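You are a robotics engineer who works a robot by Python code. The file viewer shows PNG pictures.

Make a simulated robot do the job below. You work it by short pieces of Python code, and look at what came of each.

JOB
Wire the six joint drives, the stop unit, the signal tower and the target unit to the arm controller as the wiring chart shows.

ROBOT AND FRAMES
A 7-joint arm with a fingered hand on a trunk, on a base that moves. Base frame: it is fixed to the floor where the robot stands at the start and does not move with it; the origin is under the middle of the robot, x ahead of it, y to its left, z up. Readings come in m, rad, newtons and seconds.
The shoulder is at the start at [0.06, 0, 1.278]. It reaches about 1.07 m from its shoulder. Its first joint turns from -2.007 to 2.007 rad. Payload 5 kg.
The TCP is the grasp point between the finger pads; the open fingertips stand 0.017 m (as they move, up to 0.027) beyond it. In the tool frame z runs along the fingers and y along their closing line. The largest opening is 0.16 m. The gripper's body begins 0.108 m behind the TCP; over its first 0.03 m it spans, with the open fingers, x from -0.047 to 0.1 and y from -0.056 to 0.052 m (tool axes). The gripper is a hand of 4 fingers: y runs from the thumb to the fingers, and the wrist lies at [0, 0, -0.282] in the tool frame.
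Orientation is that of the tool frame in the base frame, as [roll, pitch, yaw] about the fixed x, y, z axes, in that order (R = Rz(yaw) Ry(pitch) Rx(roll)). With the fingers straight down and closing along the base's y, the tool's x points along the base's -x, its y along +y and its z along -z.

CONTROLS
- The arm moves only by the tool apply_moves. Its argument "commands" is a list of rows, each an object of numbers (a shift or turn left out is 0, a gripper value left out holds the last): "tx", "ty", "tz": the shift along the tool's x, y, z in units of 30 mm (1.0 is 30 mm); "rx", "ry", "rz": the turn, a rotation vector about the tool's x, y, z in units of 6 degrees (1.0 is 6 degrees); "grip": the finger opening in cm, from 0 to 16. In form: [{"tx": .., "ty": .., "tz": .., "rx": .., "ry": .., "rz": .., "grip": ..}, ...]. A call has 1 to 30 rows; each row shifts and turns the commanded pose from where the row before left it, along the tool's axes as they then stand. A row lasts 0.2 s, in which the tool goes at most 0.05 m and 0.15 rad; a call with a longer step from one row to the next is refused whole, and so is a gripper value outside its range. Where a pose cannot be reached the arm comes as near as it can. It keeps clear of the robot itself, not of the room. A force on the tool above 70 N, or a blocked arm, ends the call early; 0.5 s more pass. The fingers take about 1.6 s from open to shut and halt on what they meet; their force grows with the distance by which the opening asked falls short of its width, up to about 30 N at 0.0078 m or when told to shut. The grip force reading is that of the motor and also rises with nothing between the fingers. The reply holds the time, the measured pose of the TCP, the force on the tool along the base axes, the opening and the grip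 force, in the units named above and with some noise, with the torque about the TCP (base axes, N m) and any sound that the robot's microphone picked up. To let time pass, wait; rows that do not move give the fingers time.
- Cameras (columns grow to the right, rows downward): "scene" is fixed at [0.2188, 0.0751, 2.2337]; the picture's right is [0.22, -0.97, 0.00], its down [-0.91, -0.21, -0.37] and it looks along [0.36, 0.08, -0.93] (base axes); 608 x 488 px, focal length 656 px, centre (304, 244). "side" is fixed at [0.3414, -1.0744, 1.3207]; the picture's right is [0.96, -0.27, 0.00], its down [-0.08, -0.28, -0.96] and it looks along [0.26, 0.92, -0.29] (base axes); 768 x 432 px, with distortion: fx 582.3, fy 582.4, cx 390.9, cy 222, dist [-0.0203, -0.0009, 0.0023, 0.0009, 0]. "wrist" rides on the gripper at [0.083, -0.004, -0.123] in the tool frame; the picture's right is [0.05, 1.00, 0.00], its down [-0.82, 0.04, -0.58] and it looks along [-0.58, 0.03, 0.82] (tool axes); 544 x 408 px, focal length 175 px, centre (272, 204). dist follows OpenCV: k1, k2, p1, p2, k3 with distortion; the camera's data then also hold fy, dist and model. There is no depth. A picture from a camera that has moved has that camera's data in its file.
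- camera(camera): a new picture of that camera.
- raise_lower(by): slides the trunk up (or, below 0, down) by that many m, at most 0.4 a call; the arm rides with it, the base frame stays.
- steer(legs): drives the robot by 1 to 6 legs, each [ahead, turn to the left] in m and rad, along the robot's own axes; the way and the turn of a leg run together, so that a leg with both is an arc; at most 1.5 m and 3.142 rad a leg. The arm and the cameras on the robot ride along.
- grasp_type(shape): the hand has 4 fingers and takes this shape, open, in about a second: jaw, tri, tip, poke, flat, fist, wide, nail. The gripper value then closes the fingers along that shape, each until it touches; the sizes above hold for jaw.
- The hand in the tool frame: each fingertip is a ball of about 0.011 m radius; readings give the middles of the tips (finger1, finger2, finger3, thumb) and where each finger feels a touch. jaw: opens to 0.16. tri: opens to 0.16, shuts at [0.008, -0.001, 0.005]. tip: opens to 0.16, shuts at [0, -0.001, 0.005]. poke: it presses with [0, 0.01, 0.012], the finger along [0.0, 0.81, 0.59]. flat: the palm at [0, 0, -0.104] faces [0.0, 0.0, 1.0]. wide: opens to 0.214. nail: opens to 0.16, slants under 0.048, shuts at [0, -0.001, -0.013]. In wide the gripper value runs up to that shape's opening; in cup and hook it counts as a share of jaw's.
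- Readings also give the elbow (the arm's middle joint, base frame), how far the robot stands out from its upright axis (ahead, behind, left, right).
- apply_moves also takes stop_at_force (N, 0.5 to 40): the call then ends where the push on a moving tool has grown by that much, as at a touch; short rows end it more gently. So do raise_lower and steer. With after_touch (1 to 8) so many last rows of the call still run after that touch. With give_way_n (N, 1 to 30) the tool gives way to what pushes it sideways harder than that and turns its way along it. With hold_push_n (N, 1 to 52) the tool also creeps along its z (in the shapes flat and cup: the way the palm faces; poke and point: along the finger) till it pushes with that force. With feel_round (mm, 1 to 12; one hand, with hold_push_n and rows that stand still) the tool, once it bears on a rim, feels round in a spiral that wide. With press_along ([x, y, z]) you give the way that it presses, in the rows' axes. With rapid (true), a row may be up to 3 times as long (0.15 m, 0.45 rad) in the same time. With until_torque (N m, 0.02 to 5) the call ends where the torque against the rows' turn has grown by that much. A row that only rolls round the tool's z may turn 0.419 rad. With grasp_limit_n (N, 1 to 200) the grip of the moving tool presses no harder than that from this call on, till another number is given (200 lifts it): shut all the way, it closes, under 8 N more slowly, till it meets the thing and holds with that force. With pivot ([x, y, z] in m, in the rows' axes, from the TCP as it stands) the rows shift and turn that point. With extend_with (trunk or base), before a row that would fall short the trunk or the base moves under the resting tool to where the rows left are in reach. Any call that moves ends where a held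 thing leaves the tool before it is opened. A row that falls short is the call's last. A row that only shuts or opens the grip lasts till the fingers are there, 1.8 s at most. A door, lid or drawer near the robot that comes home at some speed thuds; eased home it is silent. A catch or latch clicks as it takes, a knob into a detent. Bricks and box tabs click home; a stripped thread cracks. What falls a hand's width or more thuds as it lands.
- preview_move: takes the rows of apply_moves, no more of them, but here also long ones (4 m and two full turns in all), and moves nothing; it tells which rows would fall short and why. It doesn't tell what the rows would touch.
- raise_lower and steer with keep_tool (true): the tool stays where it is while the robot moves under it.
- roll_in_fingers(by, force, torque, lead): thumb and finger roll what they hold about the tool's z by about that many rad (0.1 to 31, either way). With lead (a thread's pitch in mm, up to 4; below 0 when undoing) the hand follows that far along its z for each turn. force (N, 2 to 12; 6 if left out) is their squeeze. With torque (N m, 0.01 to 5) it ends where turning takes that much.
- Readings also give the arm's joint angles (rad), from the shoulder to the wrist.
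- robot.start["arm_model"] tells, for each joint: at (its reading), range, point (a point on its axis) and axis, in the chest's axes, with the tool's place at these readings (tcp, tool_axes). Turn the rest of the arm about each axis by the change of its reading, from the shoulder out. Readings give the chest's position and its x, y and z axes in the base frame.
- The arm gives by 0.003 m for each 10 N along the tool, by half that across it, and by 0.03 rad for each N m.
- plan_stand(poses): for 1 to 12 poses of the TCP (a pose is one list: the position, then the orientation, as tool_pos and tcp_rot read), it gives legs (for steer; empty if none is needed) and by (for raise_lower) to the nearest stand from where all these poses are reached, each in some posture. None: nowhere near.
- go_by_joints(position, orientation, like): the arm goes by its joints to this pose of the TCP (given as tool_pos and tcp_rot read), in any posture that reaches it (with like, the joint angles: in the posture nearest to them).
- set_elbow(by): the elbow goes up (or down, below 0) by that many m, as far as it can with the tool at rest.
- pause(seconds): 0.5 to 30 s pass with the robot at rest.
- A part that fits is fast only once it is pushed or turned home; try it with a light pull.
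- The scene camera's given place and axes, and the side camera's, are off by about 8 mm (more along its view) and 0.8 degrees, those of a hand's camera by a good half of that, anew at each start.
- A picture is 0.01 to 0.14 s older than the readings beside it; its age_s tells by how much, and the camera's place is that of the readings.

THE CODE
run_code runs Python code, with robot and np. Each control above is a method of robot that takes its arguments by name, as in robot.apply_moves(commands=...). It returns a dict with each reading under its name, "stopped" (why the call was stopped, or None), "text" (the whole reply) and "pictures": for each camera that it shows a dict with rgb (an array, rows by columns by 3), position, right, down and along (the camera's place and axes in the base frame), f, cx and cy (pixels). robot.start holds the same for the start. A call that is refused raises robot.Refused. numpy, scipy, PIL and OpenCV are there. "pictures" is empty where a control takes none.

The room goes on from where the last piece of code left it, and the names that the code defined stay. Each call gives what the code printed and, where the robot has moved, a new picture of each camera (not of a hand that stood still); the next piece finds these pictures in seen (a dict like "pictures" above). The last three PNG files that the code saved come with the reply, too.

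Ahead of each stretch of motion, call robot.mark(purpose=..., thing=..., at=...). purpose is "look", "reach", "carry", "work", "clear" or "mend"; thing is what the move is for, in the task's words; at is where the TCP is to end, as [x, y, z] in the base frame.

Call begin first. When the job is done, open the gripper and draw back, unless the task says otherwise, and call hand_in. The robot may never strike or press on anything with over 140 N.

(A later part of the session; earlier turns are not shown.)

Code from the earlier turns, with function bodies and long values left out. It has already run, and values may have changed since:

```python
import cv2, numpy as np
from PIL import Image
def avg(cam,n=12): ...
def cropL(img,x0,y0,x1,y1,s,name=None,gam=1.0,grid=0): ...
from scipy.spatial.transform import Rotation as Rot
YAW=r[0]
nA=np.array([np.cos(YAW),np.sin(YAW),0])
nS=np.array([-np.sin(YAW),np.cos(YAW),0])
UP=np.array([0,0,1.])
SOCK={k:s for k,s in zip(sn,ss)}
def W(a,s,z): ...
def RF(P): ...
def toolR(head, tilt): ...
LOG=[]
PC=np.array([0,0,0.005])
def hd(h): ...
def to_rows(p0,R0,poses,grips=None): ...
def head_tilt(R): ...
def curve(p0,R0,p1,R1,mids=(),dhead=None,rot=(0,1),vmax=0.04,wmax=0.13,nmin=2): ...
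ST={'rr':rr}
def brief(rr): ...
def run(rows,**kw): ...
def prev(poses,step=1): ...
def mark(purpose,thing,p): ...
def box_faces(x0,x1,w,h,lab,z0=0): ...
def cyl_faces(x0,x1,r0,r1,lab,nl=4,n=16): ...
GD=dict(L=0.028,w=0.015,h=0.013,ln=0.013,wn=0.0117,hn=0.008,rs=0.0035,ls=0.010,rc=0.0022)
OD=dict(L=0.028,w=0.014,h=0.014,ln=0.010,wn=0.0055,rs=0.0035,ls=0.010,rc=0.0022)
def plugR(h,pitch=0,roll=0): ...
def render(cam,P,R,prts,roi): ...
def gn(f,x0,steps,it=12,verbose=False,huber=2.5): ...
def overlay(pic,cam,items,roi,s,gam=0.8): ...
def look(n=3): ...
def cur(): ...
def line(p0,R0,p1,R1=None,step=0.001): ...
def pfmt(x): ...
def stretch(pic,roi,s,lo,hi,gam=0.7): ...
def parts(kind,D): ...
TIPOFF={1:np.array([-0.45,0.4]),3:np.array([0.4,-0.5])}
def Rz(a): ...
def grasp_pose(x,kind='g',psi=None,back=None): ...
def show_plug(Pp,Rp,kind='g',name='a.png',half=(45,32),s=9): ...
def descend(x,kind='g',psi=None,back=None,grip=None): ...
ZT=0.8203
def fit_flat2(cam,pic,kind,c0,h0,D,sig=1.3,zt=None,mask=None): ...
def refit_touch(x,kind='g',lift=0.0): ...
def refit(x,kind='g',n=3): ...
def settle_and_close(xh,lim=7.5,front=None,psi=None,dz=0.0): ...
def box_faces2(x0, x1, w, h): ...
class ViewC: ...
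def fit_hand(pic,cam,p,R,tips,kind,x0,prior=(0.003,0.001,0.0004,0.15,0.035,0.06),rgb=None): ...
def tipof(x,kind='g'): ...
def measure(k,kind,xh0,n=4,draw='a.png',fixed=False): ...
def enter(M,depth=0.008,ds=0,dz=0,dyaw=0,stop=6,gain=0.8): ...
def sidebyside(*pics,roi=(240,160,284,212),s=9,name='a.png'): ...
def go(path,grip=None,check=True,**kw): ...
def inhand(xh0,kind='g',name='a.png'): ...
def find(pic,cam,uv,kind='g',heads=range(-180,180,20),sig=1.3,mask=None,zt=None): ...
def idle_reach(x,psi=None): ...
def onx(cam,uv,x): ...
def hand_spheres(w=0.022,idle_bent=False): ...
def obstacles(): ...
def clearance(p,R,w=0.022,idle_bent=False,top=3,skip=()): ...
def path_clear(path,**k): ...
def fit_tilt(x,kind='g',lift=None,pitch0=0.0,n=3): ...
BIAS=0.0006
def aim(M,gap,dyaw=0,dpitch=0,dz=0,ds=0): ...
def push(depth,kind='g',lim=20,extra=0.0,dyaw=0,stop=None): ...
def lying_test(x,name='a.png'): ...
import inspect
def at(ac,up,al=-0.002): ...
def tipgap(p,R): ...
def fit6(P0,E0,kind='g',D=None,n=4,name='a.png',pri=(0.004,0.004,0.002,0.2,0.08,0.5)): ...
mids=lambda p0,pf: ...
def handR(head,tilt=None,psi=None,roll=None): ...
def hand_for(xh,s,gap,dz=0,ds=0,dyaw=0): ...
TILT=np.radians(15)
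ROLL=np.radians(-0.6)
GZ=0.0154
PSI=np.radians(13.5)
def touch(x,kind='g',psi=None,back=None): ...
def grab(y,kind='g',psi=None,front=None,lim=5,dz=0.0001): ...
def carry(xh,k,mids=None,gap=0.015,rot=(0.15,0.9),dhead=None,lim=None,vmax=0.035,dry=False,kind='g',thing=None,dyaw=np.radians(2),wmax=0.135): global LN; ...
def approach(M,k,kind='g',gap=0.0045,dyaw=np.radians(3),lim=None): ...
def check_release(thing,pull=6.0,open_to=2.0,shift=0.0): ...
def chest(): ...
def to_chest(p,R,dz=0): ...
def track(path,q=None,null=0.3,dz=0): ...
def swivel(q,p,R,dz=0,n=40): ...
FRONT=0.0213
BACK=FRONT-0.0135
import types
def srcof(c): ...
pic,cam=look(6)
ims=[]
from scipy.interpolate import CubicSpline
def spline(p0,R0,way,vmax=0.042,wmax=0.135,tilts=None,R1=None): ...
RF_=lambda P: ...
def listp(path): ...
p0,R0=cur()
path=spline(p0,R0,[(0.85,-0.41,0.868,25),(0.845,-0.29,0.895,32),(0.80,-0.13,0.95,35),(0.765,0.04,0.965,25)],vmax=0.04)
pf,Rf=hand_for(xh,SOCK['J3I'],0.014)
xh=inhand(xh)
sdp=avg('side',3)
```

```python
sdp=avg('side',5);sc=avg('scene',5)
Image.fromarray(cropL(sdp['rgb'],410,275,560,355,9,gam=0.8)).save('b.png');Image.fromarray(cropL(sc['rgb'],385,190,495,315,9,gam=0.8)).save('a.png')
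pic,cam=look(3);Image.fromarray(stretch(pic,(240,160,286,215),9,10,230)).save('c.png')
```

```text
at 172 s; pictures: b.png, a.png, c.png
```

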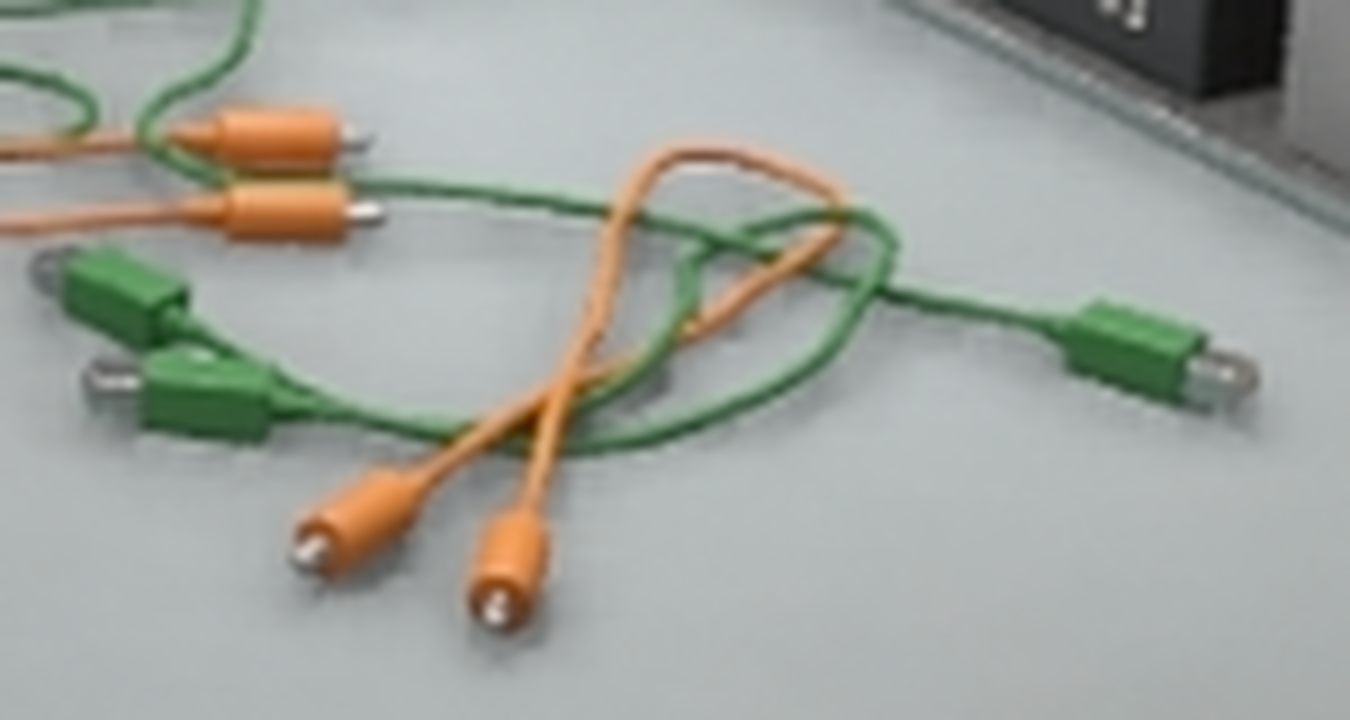

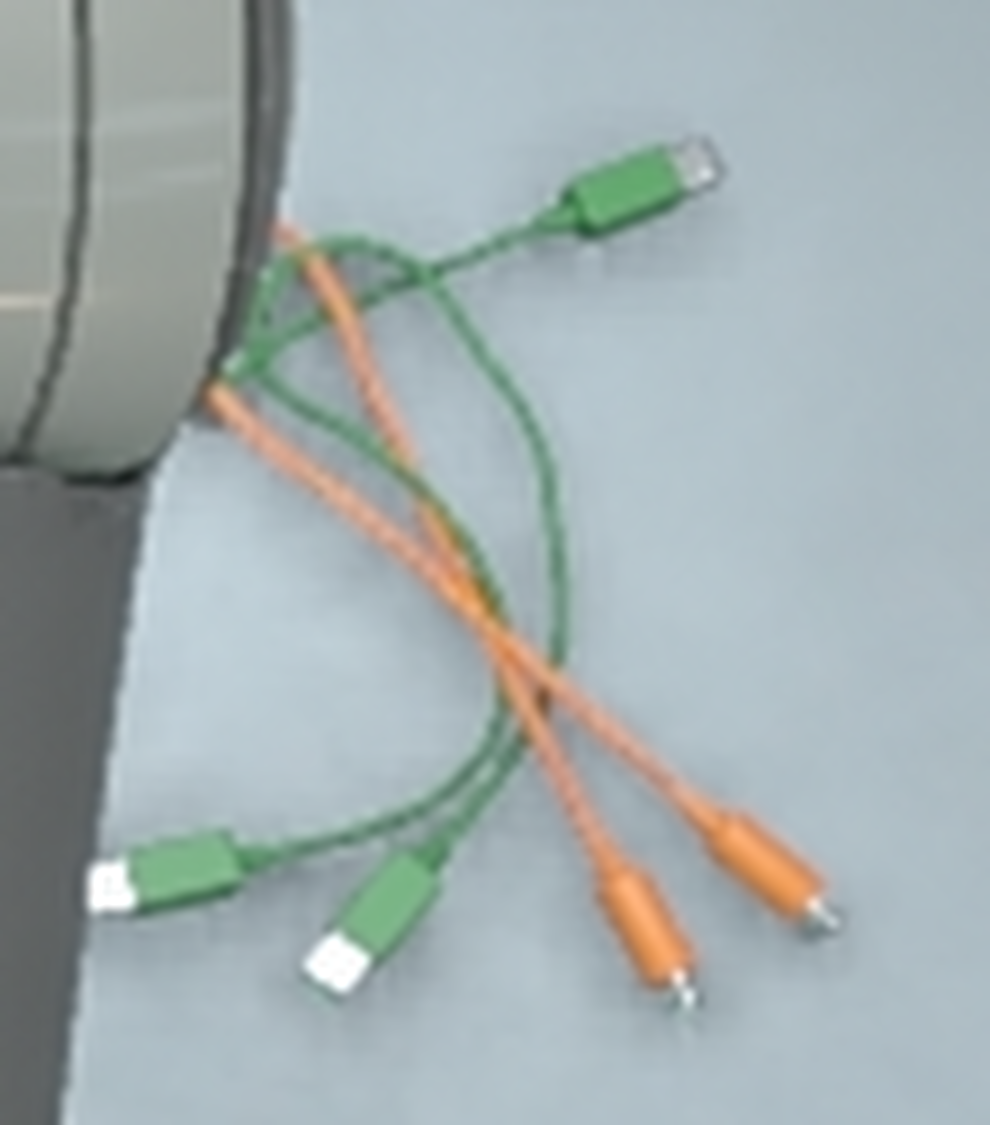

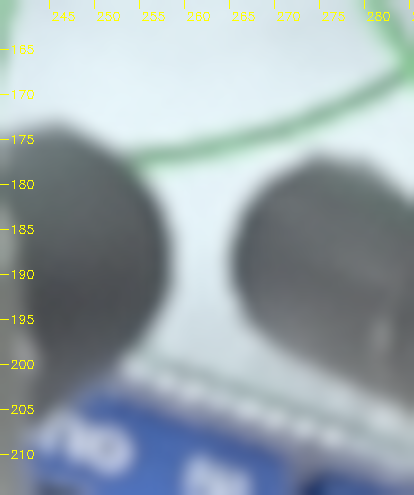

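```python
pic,cam=look(3);sdp=avg('side',4);sc=avg('scene',4)
Image.fromarray(cropL(pic['rgb'],0,0,544,300,2)).save('a.png');Image.fromarray(cropL(sdp['rgb'],330,180,570,360,5,gam=0.8)).save('b.png');Image.fromarray(cropL(sc['rgb'],180,150,500,350,4)).save('c.png')
r=robot.camera(camera='wrist');print(r['text'])
print(LOG[-1][2]['text'])
```

```text
taken
clock: 168.1
tool_pos: [0.7338, 0.2174, 0.9719]
tcp_rot: [-3.132, 0.264, -2.462]
contact_force: [0.5, 1.0, 0.3]
torque: [-0.03, 0.0, 0.01]
gripper_width: 0.0118
grip_force: 2.2
shape: tip
fingertips: [[0.0304, 0.1015, 0.0012], [0.0, 0.0159, 0.006], [-0.0301, 0.101, 0.0018], [0.0003, -0.0195, 0.0033]]
touch: [-, [0.0001, 0.0069, 0.0058], -, [0.0001, -0.0075, 0.0068]]
joint angles: [0.124, 0.524, 0.241, 2.267, -0.321, 0.138, -1.691]
elbow: [0.5211, 0.0777, 1.5936]
joints allow a turn about the tool's z of: [6.283, -2.094]
trunk travel left (down, up): [-0.888, 0.102]
robot x, y, heading: [0.2415, 0.0323, 0.235]
stands out: [0.562, 0.302, 0.345, 0.345]
chest position: [0.2385, 0.0283, 1.2785]
chest axes: [[0.9719, 0.2355, -0.0001], [-0.2355, 0.9719, 0.0], [0.0001, 0.0, 1.0]]
at 172 s; pictures: a.png, b.png, c.png
```

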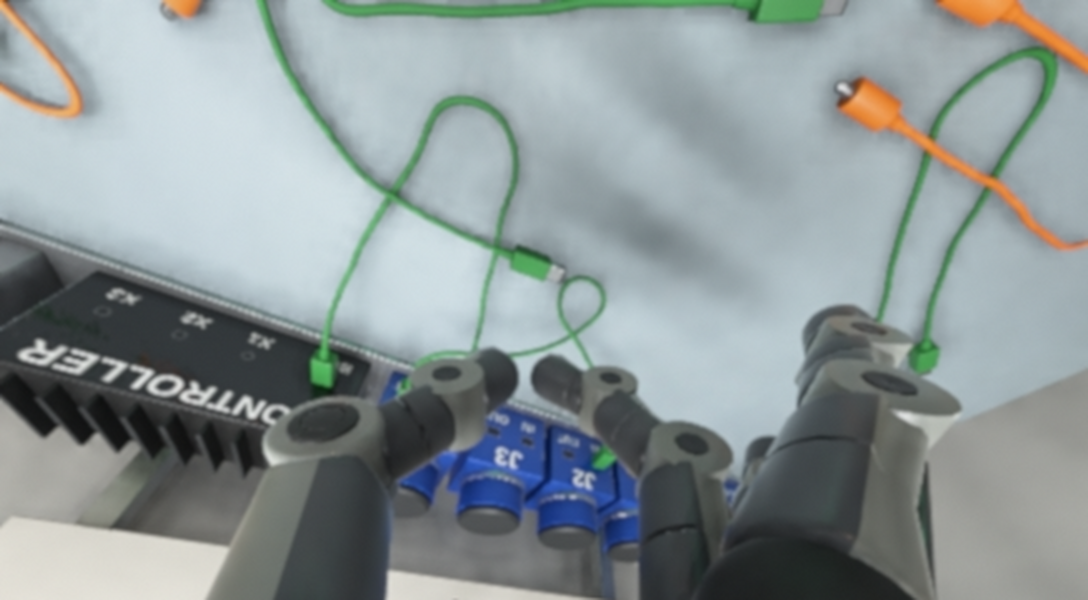

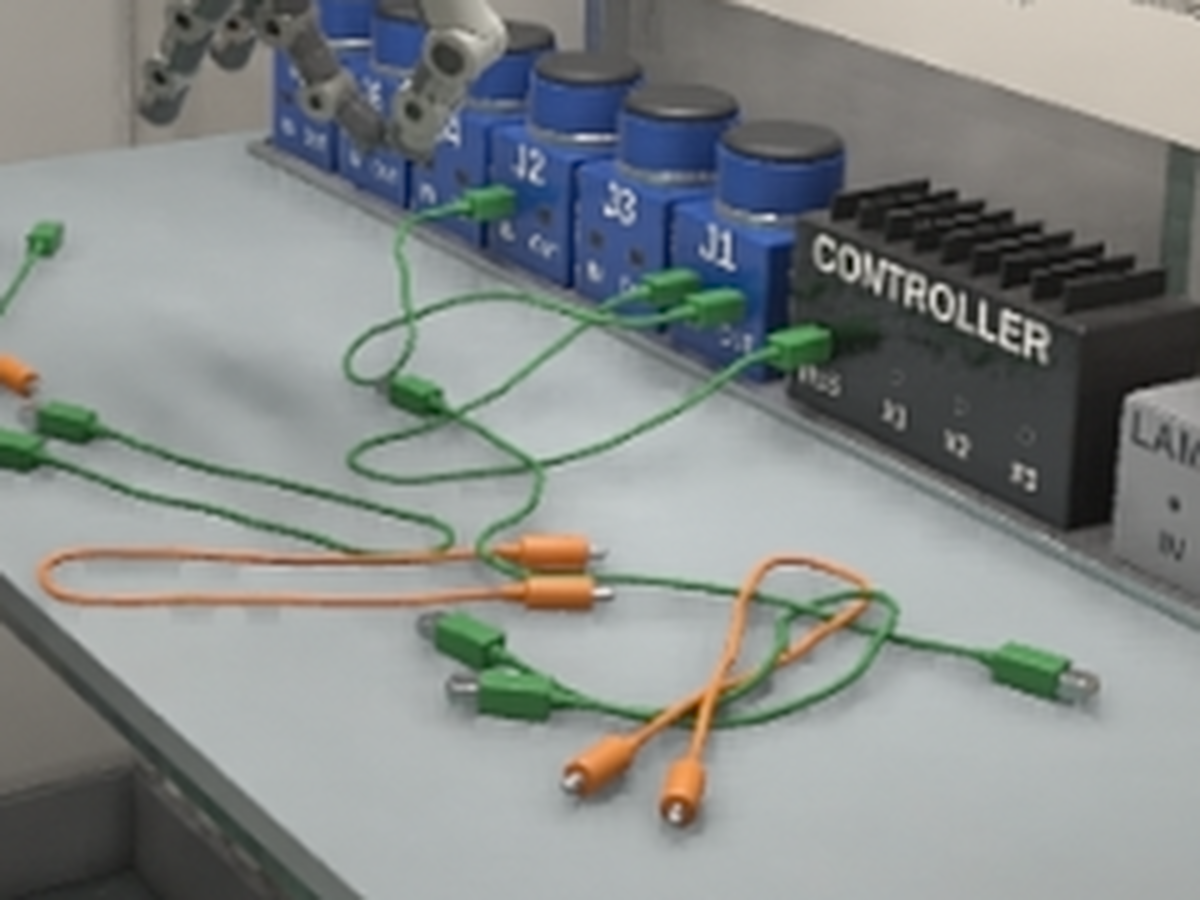

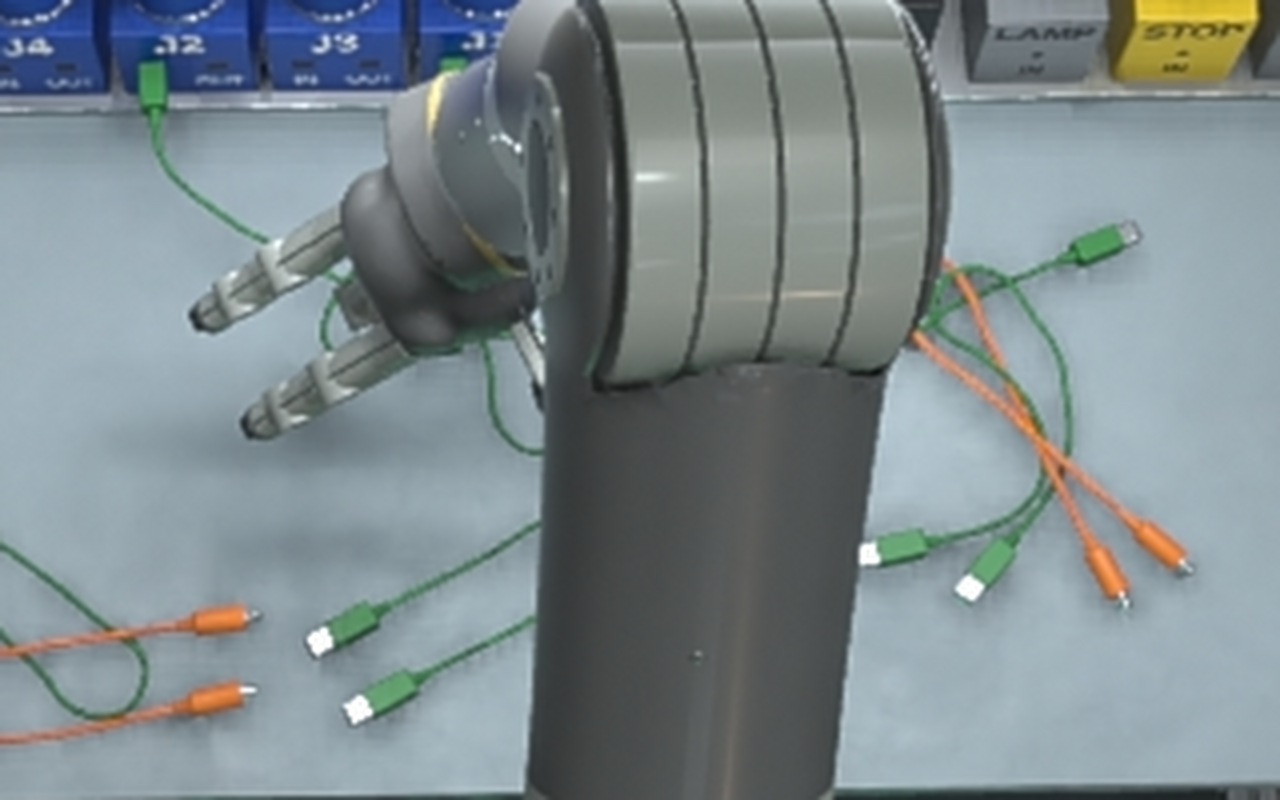

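```python
xg=find(pic,cam,(265,132),'g',heads=range(50,120,15));out=lying_test(xg,'c.png')
mark('mend','green lead, fallen plug',np.r_[xg[:2],ZT+0.06])
rr=robot.grasp_type(shape='nail');ST['rr']=rr;brief(rr)
p0,R0=cur();R1=toolR(YAW+np.radians(60),0.0);p1=np.r_[xg[:2],0.925]-hd(xg[2])*0.006
path=curve(p0,R0,p1,R1,vmax=0.02);print(len(path))
rr=go(path,grasp_limit_n=200) if False else run(to_rows(p0,R0,path,[2.4]*len(path))+[dict(grip=2.4)],grasp_limit_n=200)
pic,cam=look(4);sdp=avg('side',4)
Image.fromarray(cropL(pic['rgb'],170,120,380,270,5,gam=0.7)).save('a.png');Image.fromarray(cropL(sdp['rgb'],350,160,470,280,8,gam=0.8)).save('b.png')
```

```text
found [0.7862 0.0458] head 98.9 err 1.13
flat err 2.077 [0.7858 0.0465 0.0004]
on side err 2.223 [0.7841 0.046  0.0024]
t 173.2 pinch(a,s,z) [0.7655 0.0391 0.9677] head 24.8 tilt 15.0 roll -0.4 F(a,s,z) [0.3 0.2 0.5] T [ 0.    0.   -0.02] w 0.1588 gf 0.0 q [0.122, 0.522, 0.239, 2.267, -0.319, 0.14, -1.688] stopped: None
    fingertips: [[0.0293, 0.1242, -0.0155], [0.0002, 0.0841, 0.0089], [-0.0303, 0.1242, -0.0137], [0.0002, -0.0877, 0.0062]]
7
t 175.2 pinch(a,s,z) [0.789  0.041  0.9198] head 60.2 tilt 0.1 roll 0.0 F(a,s,z) [-0.2  0.1  0.4] T [ 0.    0.02 -0.04] w 0.0436 gf 0.1 q [0.124, 0.754, 0.309, 1.96, -0.597, 0.572, -2.26] stopped: None
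    fingertips: [[0.0293, 0.1242, -0.0155], [0.0003, 0.0248, -0.0123], [-0.0303, 0.1242, -0.0137], [-0.0002, -0.0381, -0.0103]]
    joints allow a turn about the tool's z of: [6.283, -1.047]
at 175 s; pictures: scene, wrist, side, c.png, a.png, b.png
```

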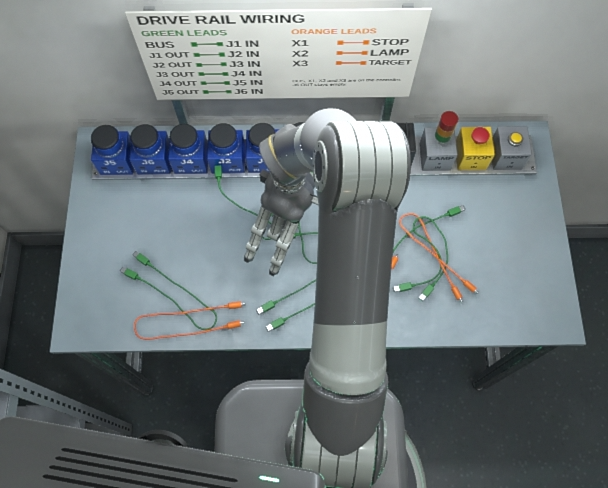

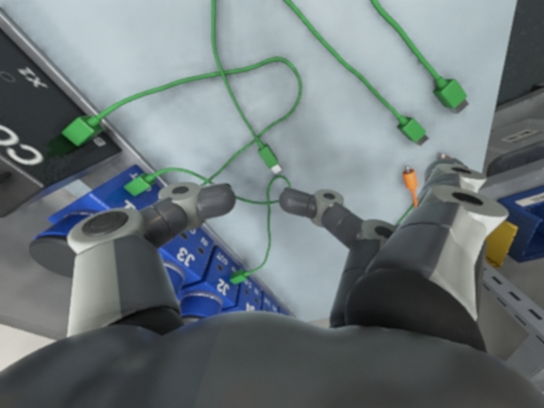

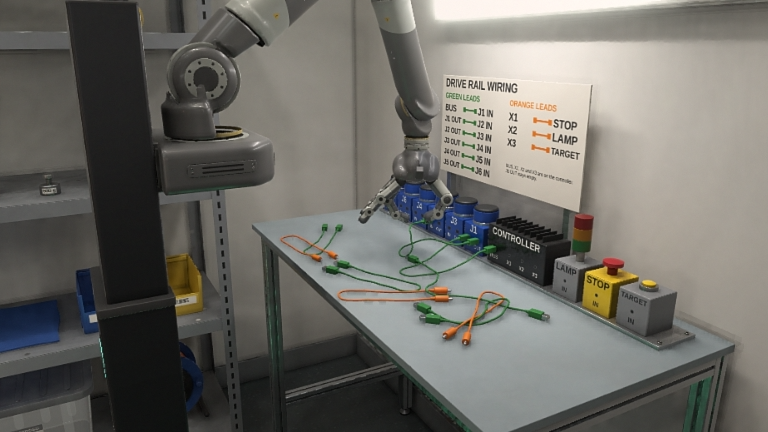

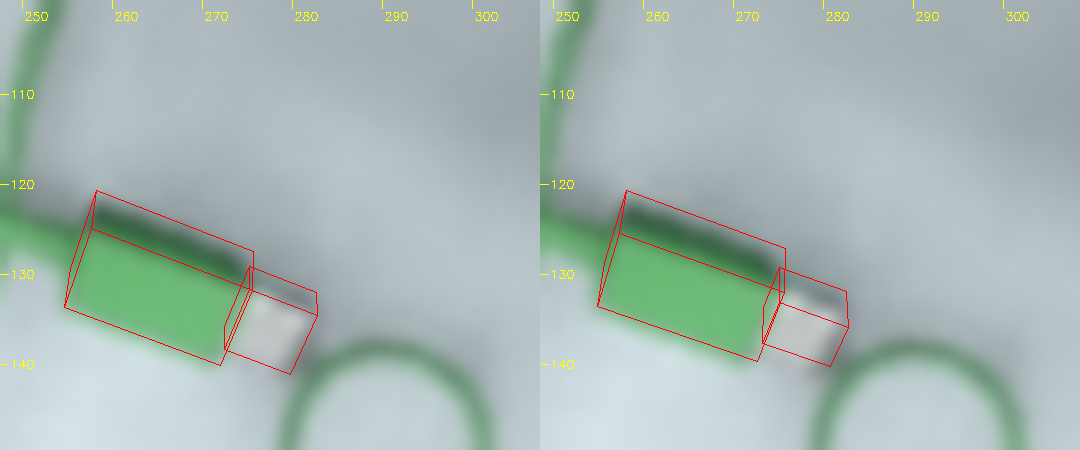

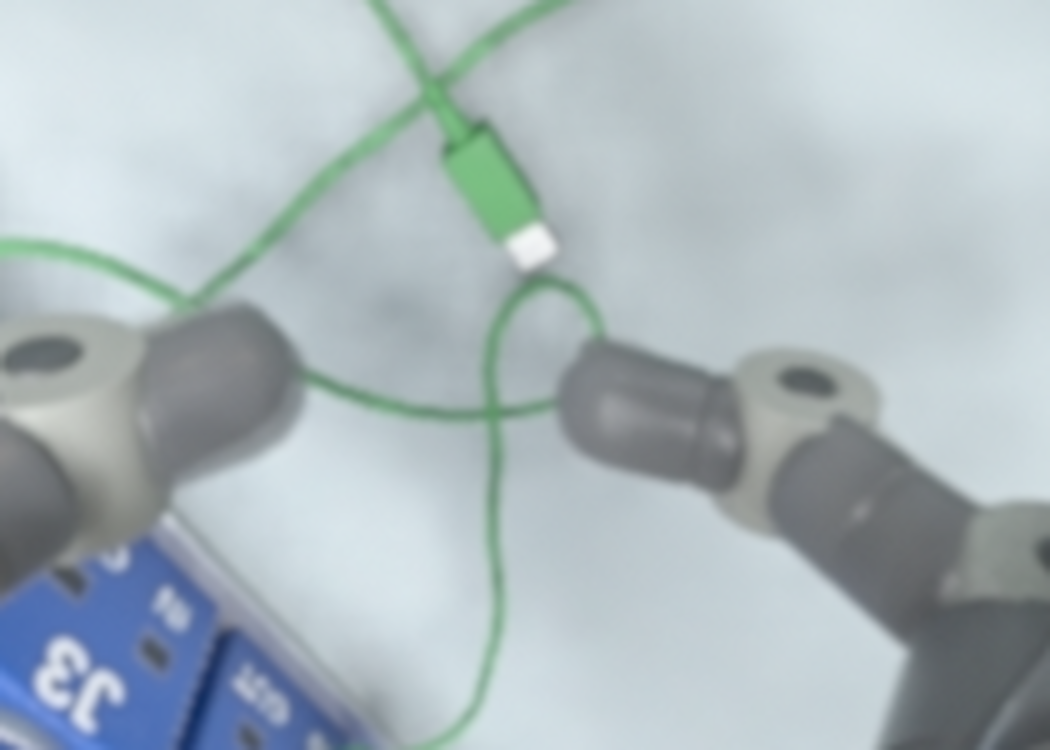

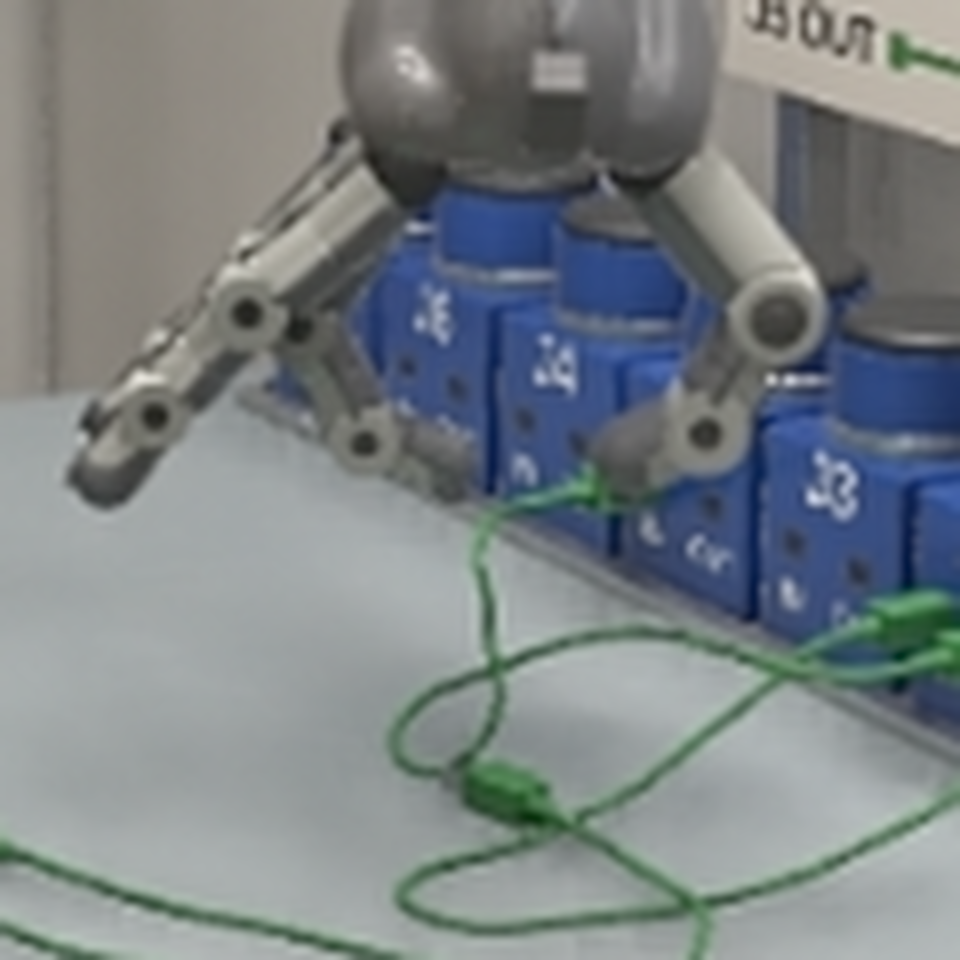

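```python
t=robot.preview_move(commands=[dict(tx=0.0)])['text'];print(t)
import re,ast
tw=np.array(ast.literal_eval(t.split('(base frame): ')[1].strip()));p,R=ST['p'],ST['R'];TI=((tw-p)@R);print(TI.round(4))
pic,cam=look(5)
im=cropL(pic['rgb'],150,150,380,260,5,gam=0.7)
for i,r_ in((1,0.010),(3,0.0125)):
    P=p+R@TI[i];uv=cam.proj(P);cv2.circle(im,tuple(((uv-[150,150]+0.5)*5).astype(int).tolist()),int(r_*175/((P-cam.C)@cam.R[2])*5),(255,0,0),1)
Image.fromarray(im).save('a.png');print(TIPOFF)
xg=find(pic,cam,(268,157),'g',heads=[99]);y6,e=fit6(np.r_[xg[:2],ZT+0.0064]+hd(xg[2])*0.0135,[xg[2],0,0],name='b.png',pri=(0.004,0.004,0.0004,0.2,0.08,0.08))
```

```text
every row is in reach
fingertips at the last pose, as now bent (base frame): [[0.63, 0.229, 0.94], [0.736, 0.23, 0.937], [0.647, 0.287, 0.939], [0.787, 0.215, 0.94]]
[[ 0.0306  0.1233 -0.0148]
 [-0.0001  0.0219 -0.0117]
 [-0.0298  0.1233 -0.0136]
 [-0.     -0.0313 -0.0146]]
{1: array([-0.45,  0.4 ]), 3: array([ 0.4, -0.5])}
found [0.7879 0.0461] head 96.6 err 0.66
front [0.7865 0.0593 0.8267] head 96.5 pitch 0.0 roll -0.4 err 0.38
at 176 s; pictures: scene, wrist, side, a.png, b.png
```

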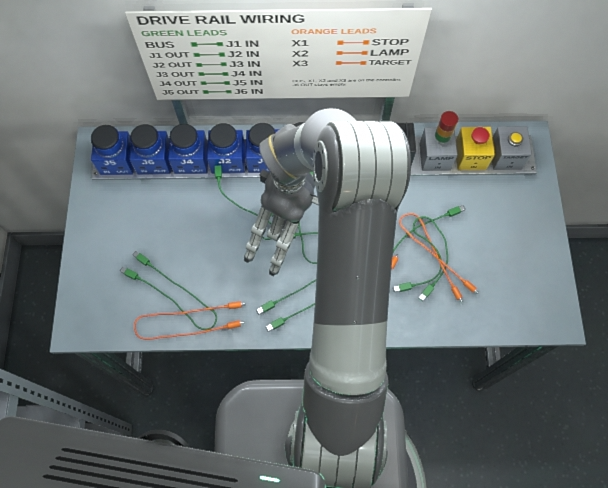

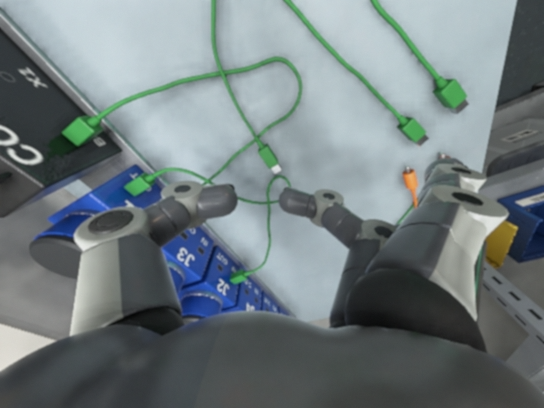

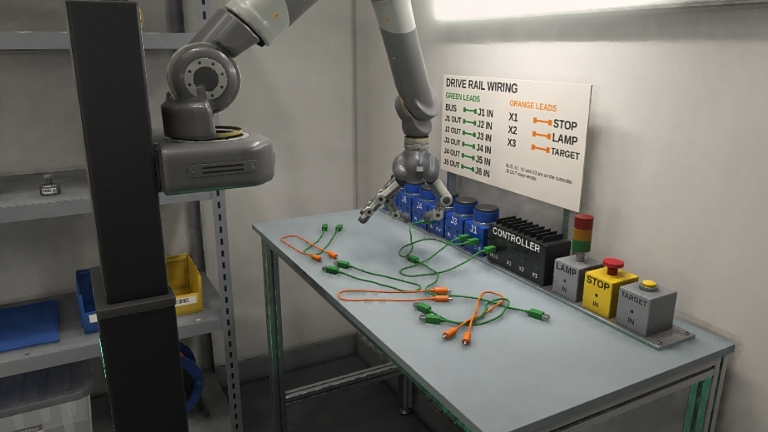

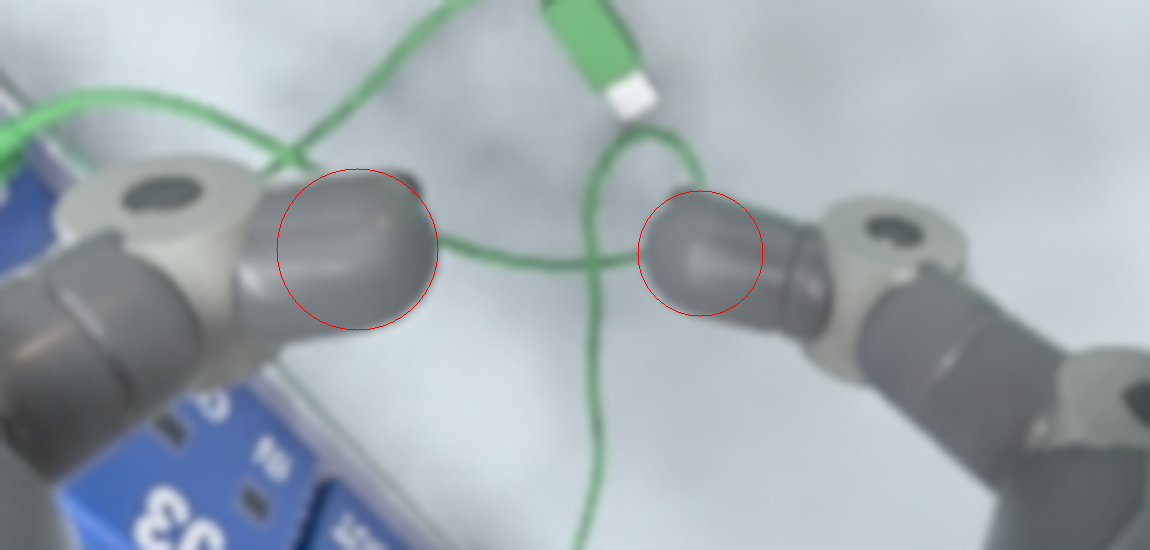

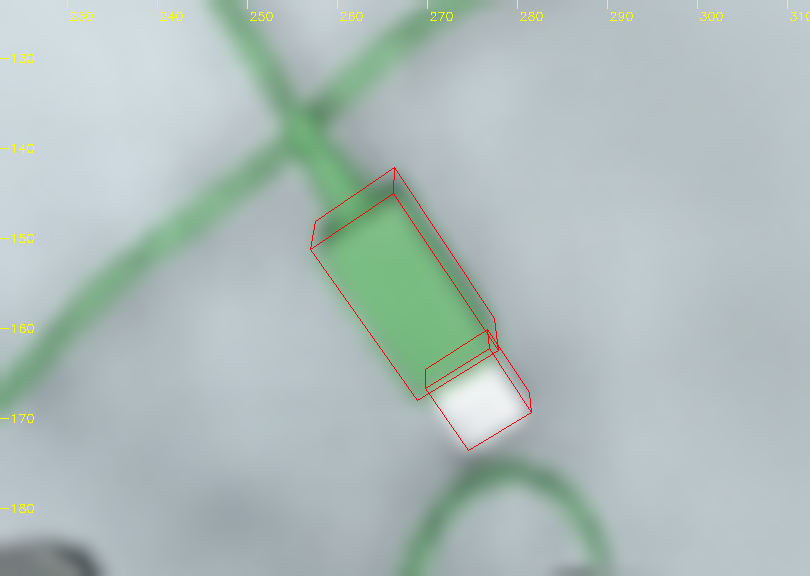

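```python
_hs_tip=hand_spheres
def _hs_nail(w=0.022,idle_bent=False):
    dw=(w-0.012)/2;out=[]
    def cap(nm,a,b,ra,rb):
        for t in np.linspace(0,1,7): out.append((nm,np.array(a)*(1-t)+np.array(b)*t,ra*(1-t)+rb*t))
    def knuckle(nm,c,hw,r_):
        for sx in(-1,1):
            for an in np.arange(8)*np.pi/4: out.append((nm,np.array(c)+[sx*(hw-0.002),(r_-0.002)*np.cos(an),(r_-0.002)*np.sin(an)],0.002))
    t0=(0,-0.0195-dw,-0.0146);t1=(0,-0.0425-dw,-0.0205);t2=(0,-0.061-dw*0.6,-0.051);cap('thumb',t0,t1,.0125,.0125);cap('thumb',t1,t2,.0125,.0135);cap('thumb',t2,(0,-0.045,-0.1),.0135,.015);knuckle('thumbk1',t1,.0135,.012);knuckle('thumbk2',t2,.0155,.013)
    f0=(0,0.016+dw,-0.0117);f1=(0,0.0355+dw,-0.0185);f2=(0,0.053+dw*0.6,-0.0485);cap('finger',f0,f1,.010,.010);cap('finger',f1,f2,.010,.011);cap('finger',f2,(0,0.04,-0.1),.011,.012);knuckle('fingerk1',f1,.011,.0105)
    return out+[h_ for h_ in _hs_tip(w,idle_bent) if h_[0] in('idle_front','idle_rear','palm','camera','box')]
def hand_spheres(w=0.022,idle_bent=False): return (_hs_nail if SHAPE=='nail' else _hs_tip)(w,idle_bent)
def finger_mask(cam,p,R,tips,grow=1.8):
    m=np.ones((408,544),np.uint8);dy,dz=(0.95,-0.3) if SHAPE=='nail' else (0.62,-0.78)
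    for i,rad,sg in((1,0.010,1),(3,0.0125,-1)):
        c=np.array(tips[i],float)
        for t in np.linspace(0,0.035,12):
            P=p+R@(c+t*np.array([0,sg*dy,dz]));uv=cam.proj(P)+TIPOFF[i];rp=rad*cam.intr[0]/((P-cam.C)@cam.R[2])+grow
            cv2.circle(m,tuple(np.round(uv*16).astype(int).tolist()),int(rp*16),0,-1,cv2.LINE_8,4)
    return m>0
def setshape(s):
    global SHAPE,PC,TILT,ROLL,GZ,PSI,FRONT,BACK,BIAS
    SHAPE=s
    if s=='nail': PC=np.array([0,-0.0005,-0.013]);TILT=np.radians(5);ROLL=np.radians(1);GZ=0.0130;PSI=np.radians(12);FRONT=0.0222;BIAS=0.0
    else: PC=np.array([0,0,0.005]);TILT=np.radians(12);ROLL=np.radians(-0.6);GZ=0.0152;PSI=np.radians(13.5);FRONT=0.0213;BIAS=0.0006
    BACK=FRONT-0.0135
setshape('nail');LN=0.012
for h in(6,8,10,12):
    xt=np.r_[plugR(np.radians(-h))@np.array([FRONT,0,-0.0065]),np.radians(-h),0,0]
    print(h,clearance(*hand_for(xt,SOCK['J3I'],-0.012),w=0.012,idle_bent=True),clearance(*hand_for(xt,SOCK['J3I'],-0.006),w=0.012,idle_bent=True,top=1))
xg=np.r_[(y6[:3]-hd(y6[3])*0.0135)[:2],y6[3]]
pg,Rg=grasp_pose(xg);p0,R0=cur();p1=pg+UP*0.007
path=curve(p0,R0,p1,Rg,mids=[np.r_[p1[:2],p0[2]-0.02]],vmax=0.02,rot=(0,0.7));print(len(path),path_clear(path))
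mark('mend','green lead, fallen plug',pg)
rr=go(path)
if rr is not None:
    x,Pp=refit(xg);y,xh=fit_tilt(x);show_plug(*ST['plug'])
```

```text
6 [(-10.5, 'idle_front', 'plug J2I'), (-9.7, 'idle_front', 'J2'), (-6.4, 'idle_front', 'relief J2I')] [(-10.5, 'idle_front', 'plug J2I')]
8 [(-9.8, 'idle_front', 'plug J2I'), (-6.3, 'idle_front', 'J2'), (-5.7, 'idle_front', 'relief J2I')] [(-9.8, 'idle_front', 'plug J2I')]
10 [(-9.3, 'idle_front', 'plug J2I'), (-5.2, 'idle_front', 'relief J2I'), (-2.9, 'idle_front', 'J2')] [(-9.3, 'idle_front', 'plug J2I')]
12 [(-8.9, 'idle_front', 'plug J2I'), (-4.8, 'idle_front', 'relief J2I'), (-3.2, 'thumbk2', 'J3')] [(-8.9, 'idle_front', 'plug J2I')]
11 (43.6, 'thumbk2', 'relief J1I')
t 178.2 pinch(a,s,z) [0.7897 0.0365 0.84  ] head 108.7 tilt 4.8 roll 1.5 F(a,s,z) [-1.6 -0.  -0.1] T [-0.02 -0.03  0.01] w 0.0225 gf 0.1 q [0.332, 1.058, 0.501, 1.847, -0.979, 0.579, -2.894] stopped: None
    fingertips: [[0.0298, 0.1255, -0.0152], [-0.0007, 0.0232, -0.0123], [-0.0302, 0.1248, -0.0152], [0.0001, -0.0244, -0.0139]]
    joints allow a turn about the tool's z of: [6.283, -0.175]
plug [0.7884 0.0472] head 91.3 err 2.07 front rel pinch [ 24.5  -7.1 -13. ]
plug [0.7883 0.0449 0.8203] head 95.0 pitch 0.5 roll -0.3 | rel. hand yaw -13.6 along 23.2 across 0.1 up -12.8 err 0.79
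at 178 s; pictures: scene, wrist, side, a.png
```

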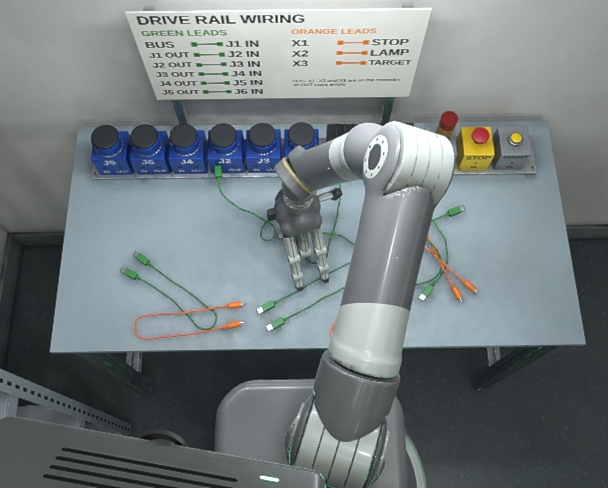

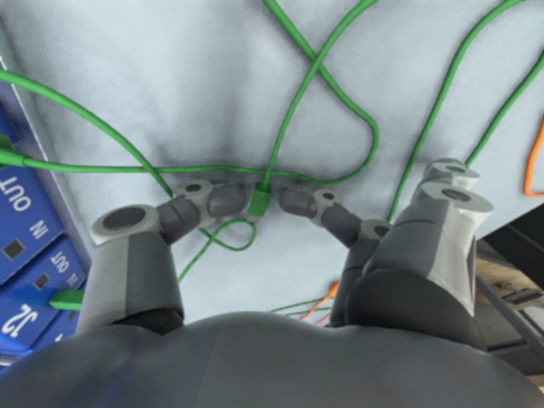

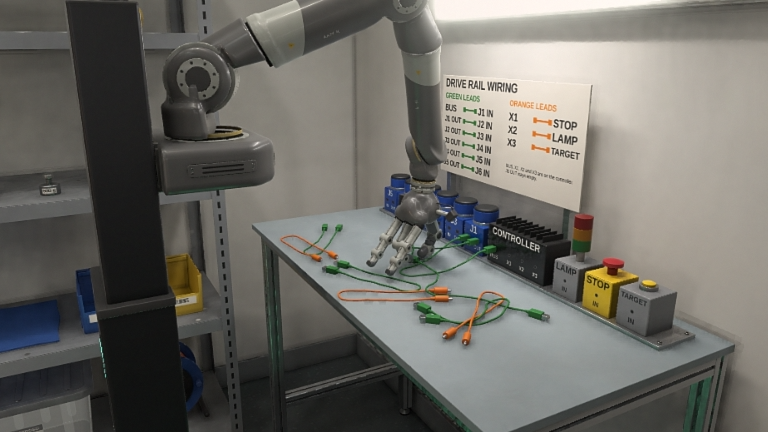

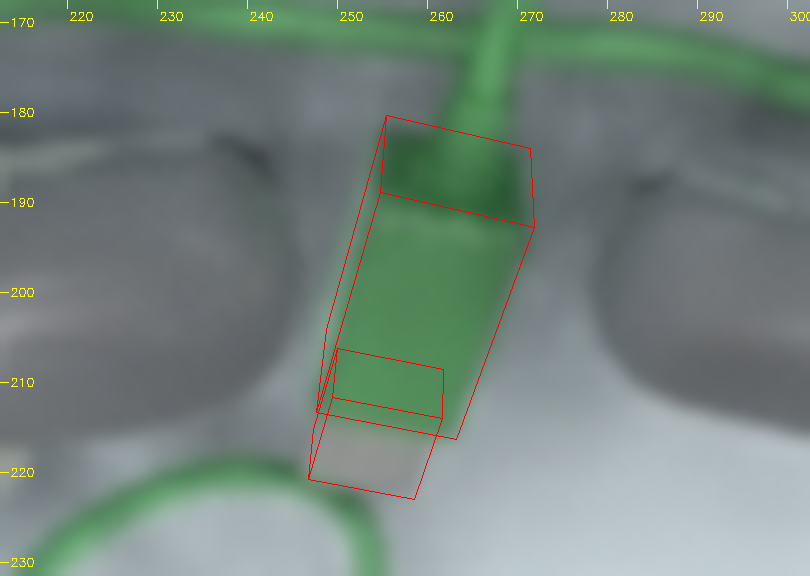

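```python
def touch(x,kind='g',psi=None,back=None,stop=2.5):
    pg,Rg=grasp_pose(x,kind,psi,back);p0,R0=cur()
    t=np.r_[pg[:2],min(p0[2],pg[2]+0.003)]
    ang=np.linalg.norm(Rot.from_matrix(R0.T@Rg).as_rotvec())
    pre=curve(p0,R0,t,Rg,wmax=0.13) if ang>0.12 else [(t,Rg)]
    return run(to_rows(p0,R0,pre+line(t,Rg,np.r_[t[:2],pg[2]-0.005],step=0.001)),stop_at_force=stop)
rr=touch(y,stop=3)
y,xh=fit_tilt(y);show_plug(*ST['plug']);print(RF(ST['p']+ST['R']@PC))
```

```text
t 180.4 pinch(a,s,z) [0.7881 0.0379 0.8315] head 107.1 tilt 5.3 roll 1.0 F(a,s,z) [-0.1  0.   1.5] T [-0.04 -0.02 -0.02] w 0.0248 gf 0.0 q [0.328, 1.073, 0.49, 1.843, -0.976, 0.555, -2.862] stopped: stopped in row 8: the force on the tool changed by as much as was asked; the commanded pose now lies on the row's line, as far along as the tool got
    fingertips: [[0.0298, 0.1255, -0.0152], [-0.0007, 0.0232, -0.0123], [-0.0302, 0.1248, -0.0152], [0.0, -0.025, -0.0145]]
    touch: [-, -, -, [0.0064, -0.0184, -0.0024]]
    joints allow a turn about the tool's z of: [6.283, -0.175]
    stopped in row 8: the force on the tool changed by as much as was asked; the commanded pose now lies on the row's line, as far along as the tool got
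plug [0.7871 0.0452 0.8203] head 94.1 pitch 1.1 roll -0.6 | rel. hand yaw -12.9 along 21.8 across -0.2 up -5.0 err 0.72
[0.7876 0.0369 0.8322]
at 180 s; pictures: scene, wrist, side, a.png
```

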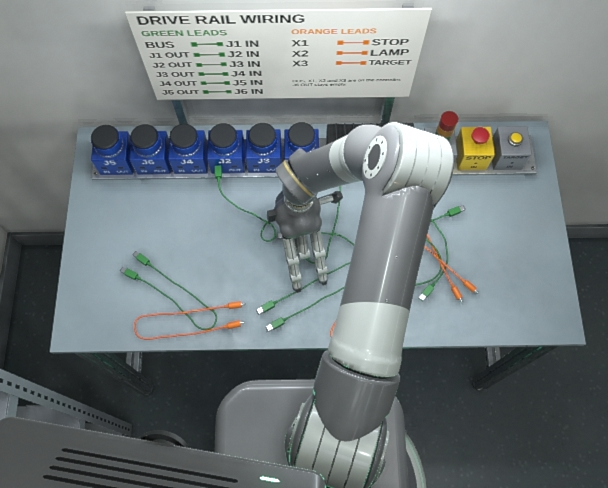

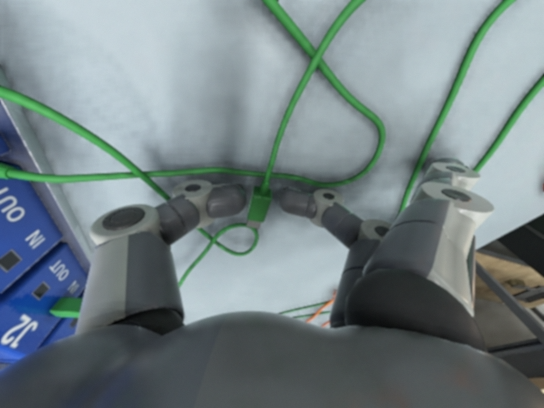

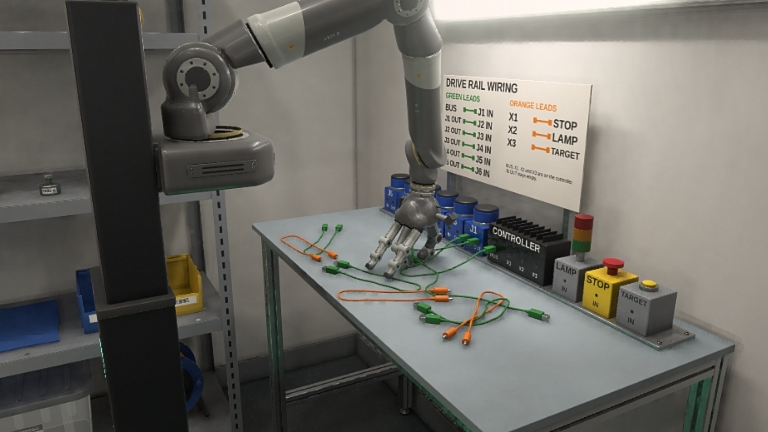

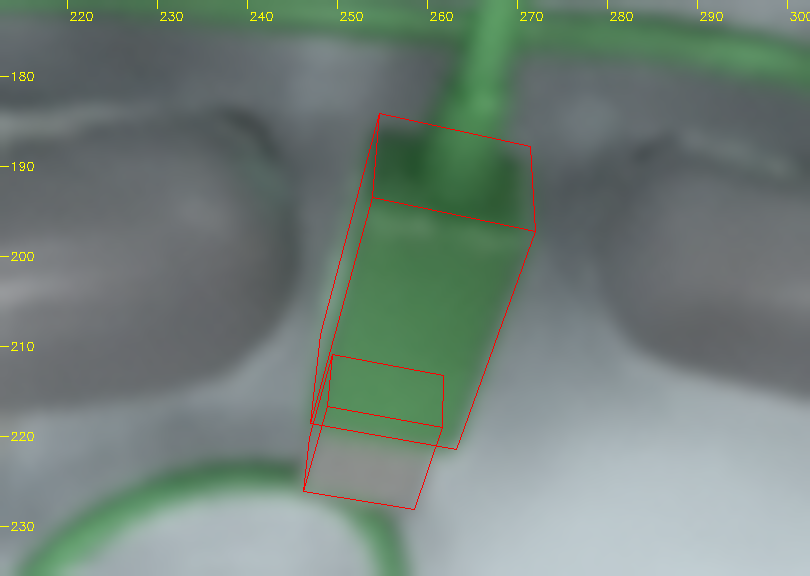

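```python
GZ=0.0117
p0,R0=cur()
rr=run(to_rows(p0,R0,[(p0+UP*0.0003,R0)])+[dict(grip=0.0),dict()],grasp_limit_n=4.5)
def inhand(xh0,kind='g',name='a.png',n=4):
    pic,cam=look(n);x,sd,e,(Pp,Rp),v=fit_hand(pic,cam,ST['p'],ST['R'],ST['rr']['fingertips'],kind,xh0);print('in hand',pfmt(x),'tip',tipof(x,kind).round(1),'err %.2f'%e)
    roi=(238,160,288,215) if SHAPE=='tip' else (236,178,290,236);Image.fromarray(np.hstack([stretch(pic,roi,8,10,200),overlay(pic,cam,[(Pp,Rp,parts(kind,GD if kind=='g' else OD)[2:])],roi,8,gam=0.7)])).save(name)
    return x
xh=inhand(np.r_[plugR(-0.18)@np.array([0.0218,0,-0.0055]),-0.18,0,-0.017])
```

```text
t 182.1 pinch(a,s,z) [0.7863 0.0375 0.8334] head 107.1 tilt 4.9 roll 1.3 F(a,s,z) [-2.6 -1.4  3.1] T [-0.16  0.33 -0.01] w 0.0119 gf 4.7 q [0.325, 1.068, 0.487, 1.848, -0.977, 0.557, -2.855] stopped: None
    mean force: [-0.84, -0.38, 1.59]
    fingertips: [[0.0301, 0.1195, -0.0103], [0.0006, 0.0155, -0.012], [-0.0299, 0.112, -0.0047], [0.0003, -0.0192, -0.0138]]
    touch: [[0.0315, 0.1183, 0.0002], [0.001, 0.0067, -0.0116], [-0.0308, 0.1119, 0.0048], [-0.002, -0.0091, -0.014]]
    joints allow a turn about the tool's z of: [6.283, -0.175]
in hand fwd 21.7 left -4.3 up -5.3 mm, yaw -10.7 pitch 1.0 roll -2.8 tip [33.5 -6.6 -5.1] err 0.95
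at 182 s; pictures: scene, wrist, side, a.png
```

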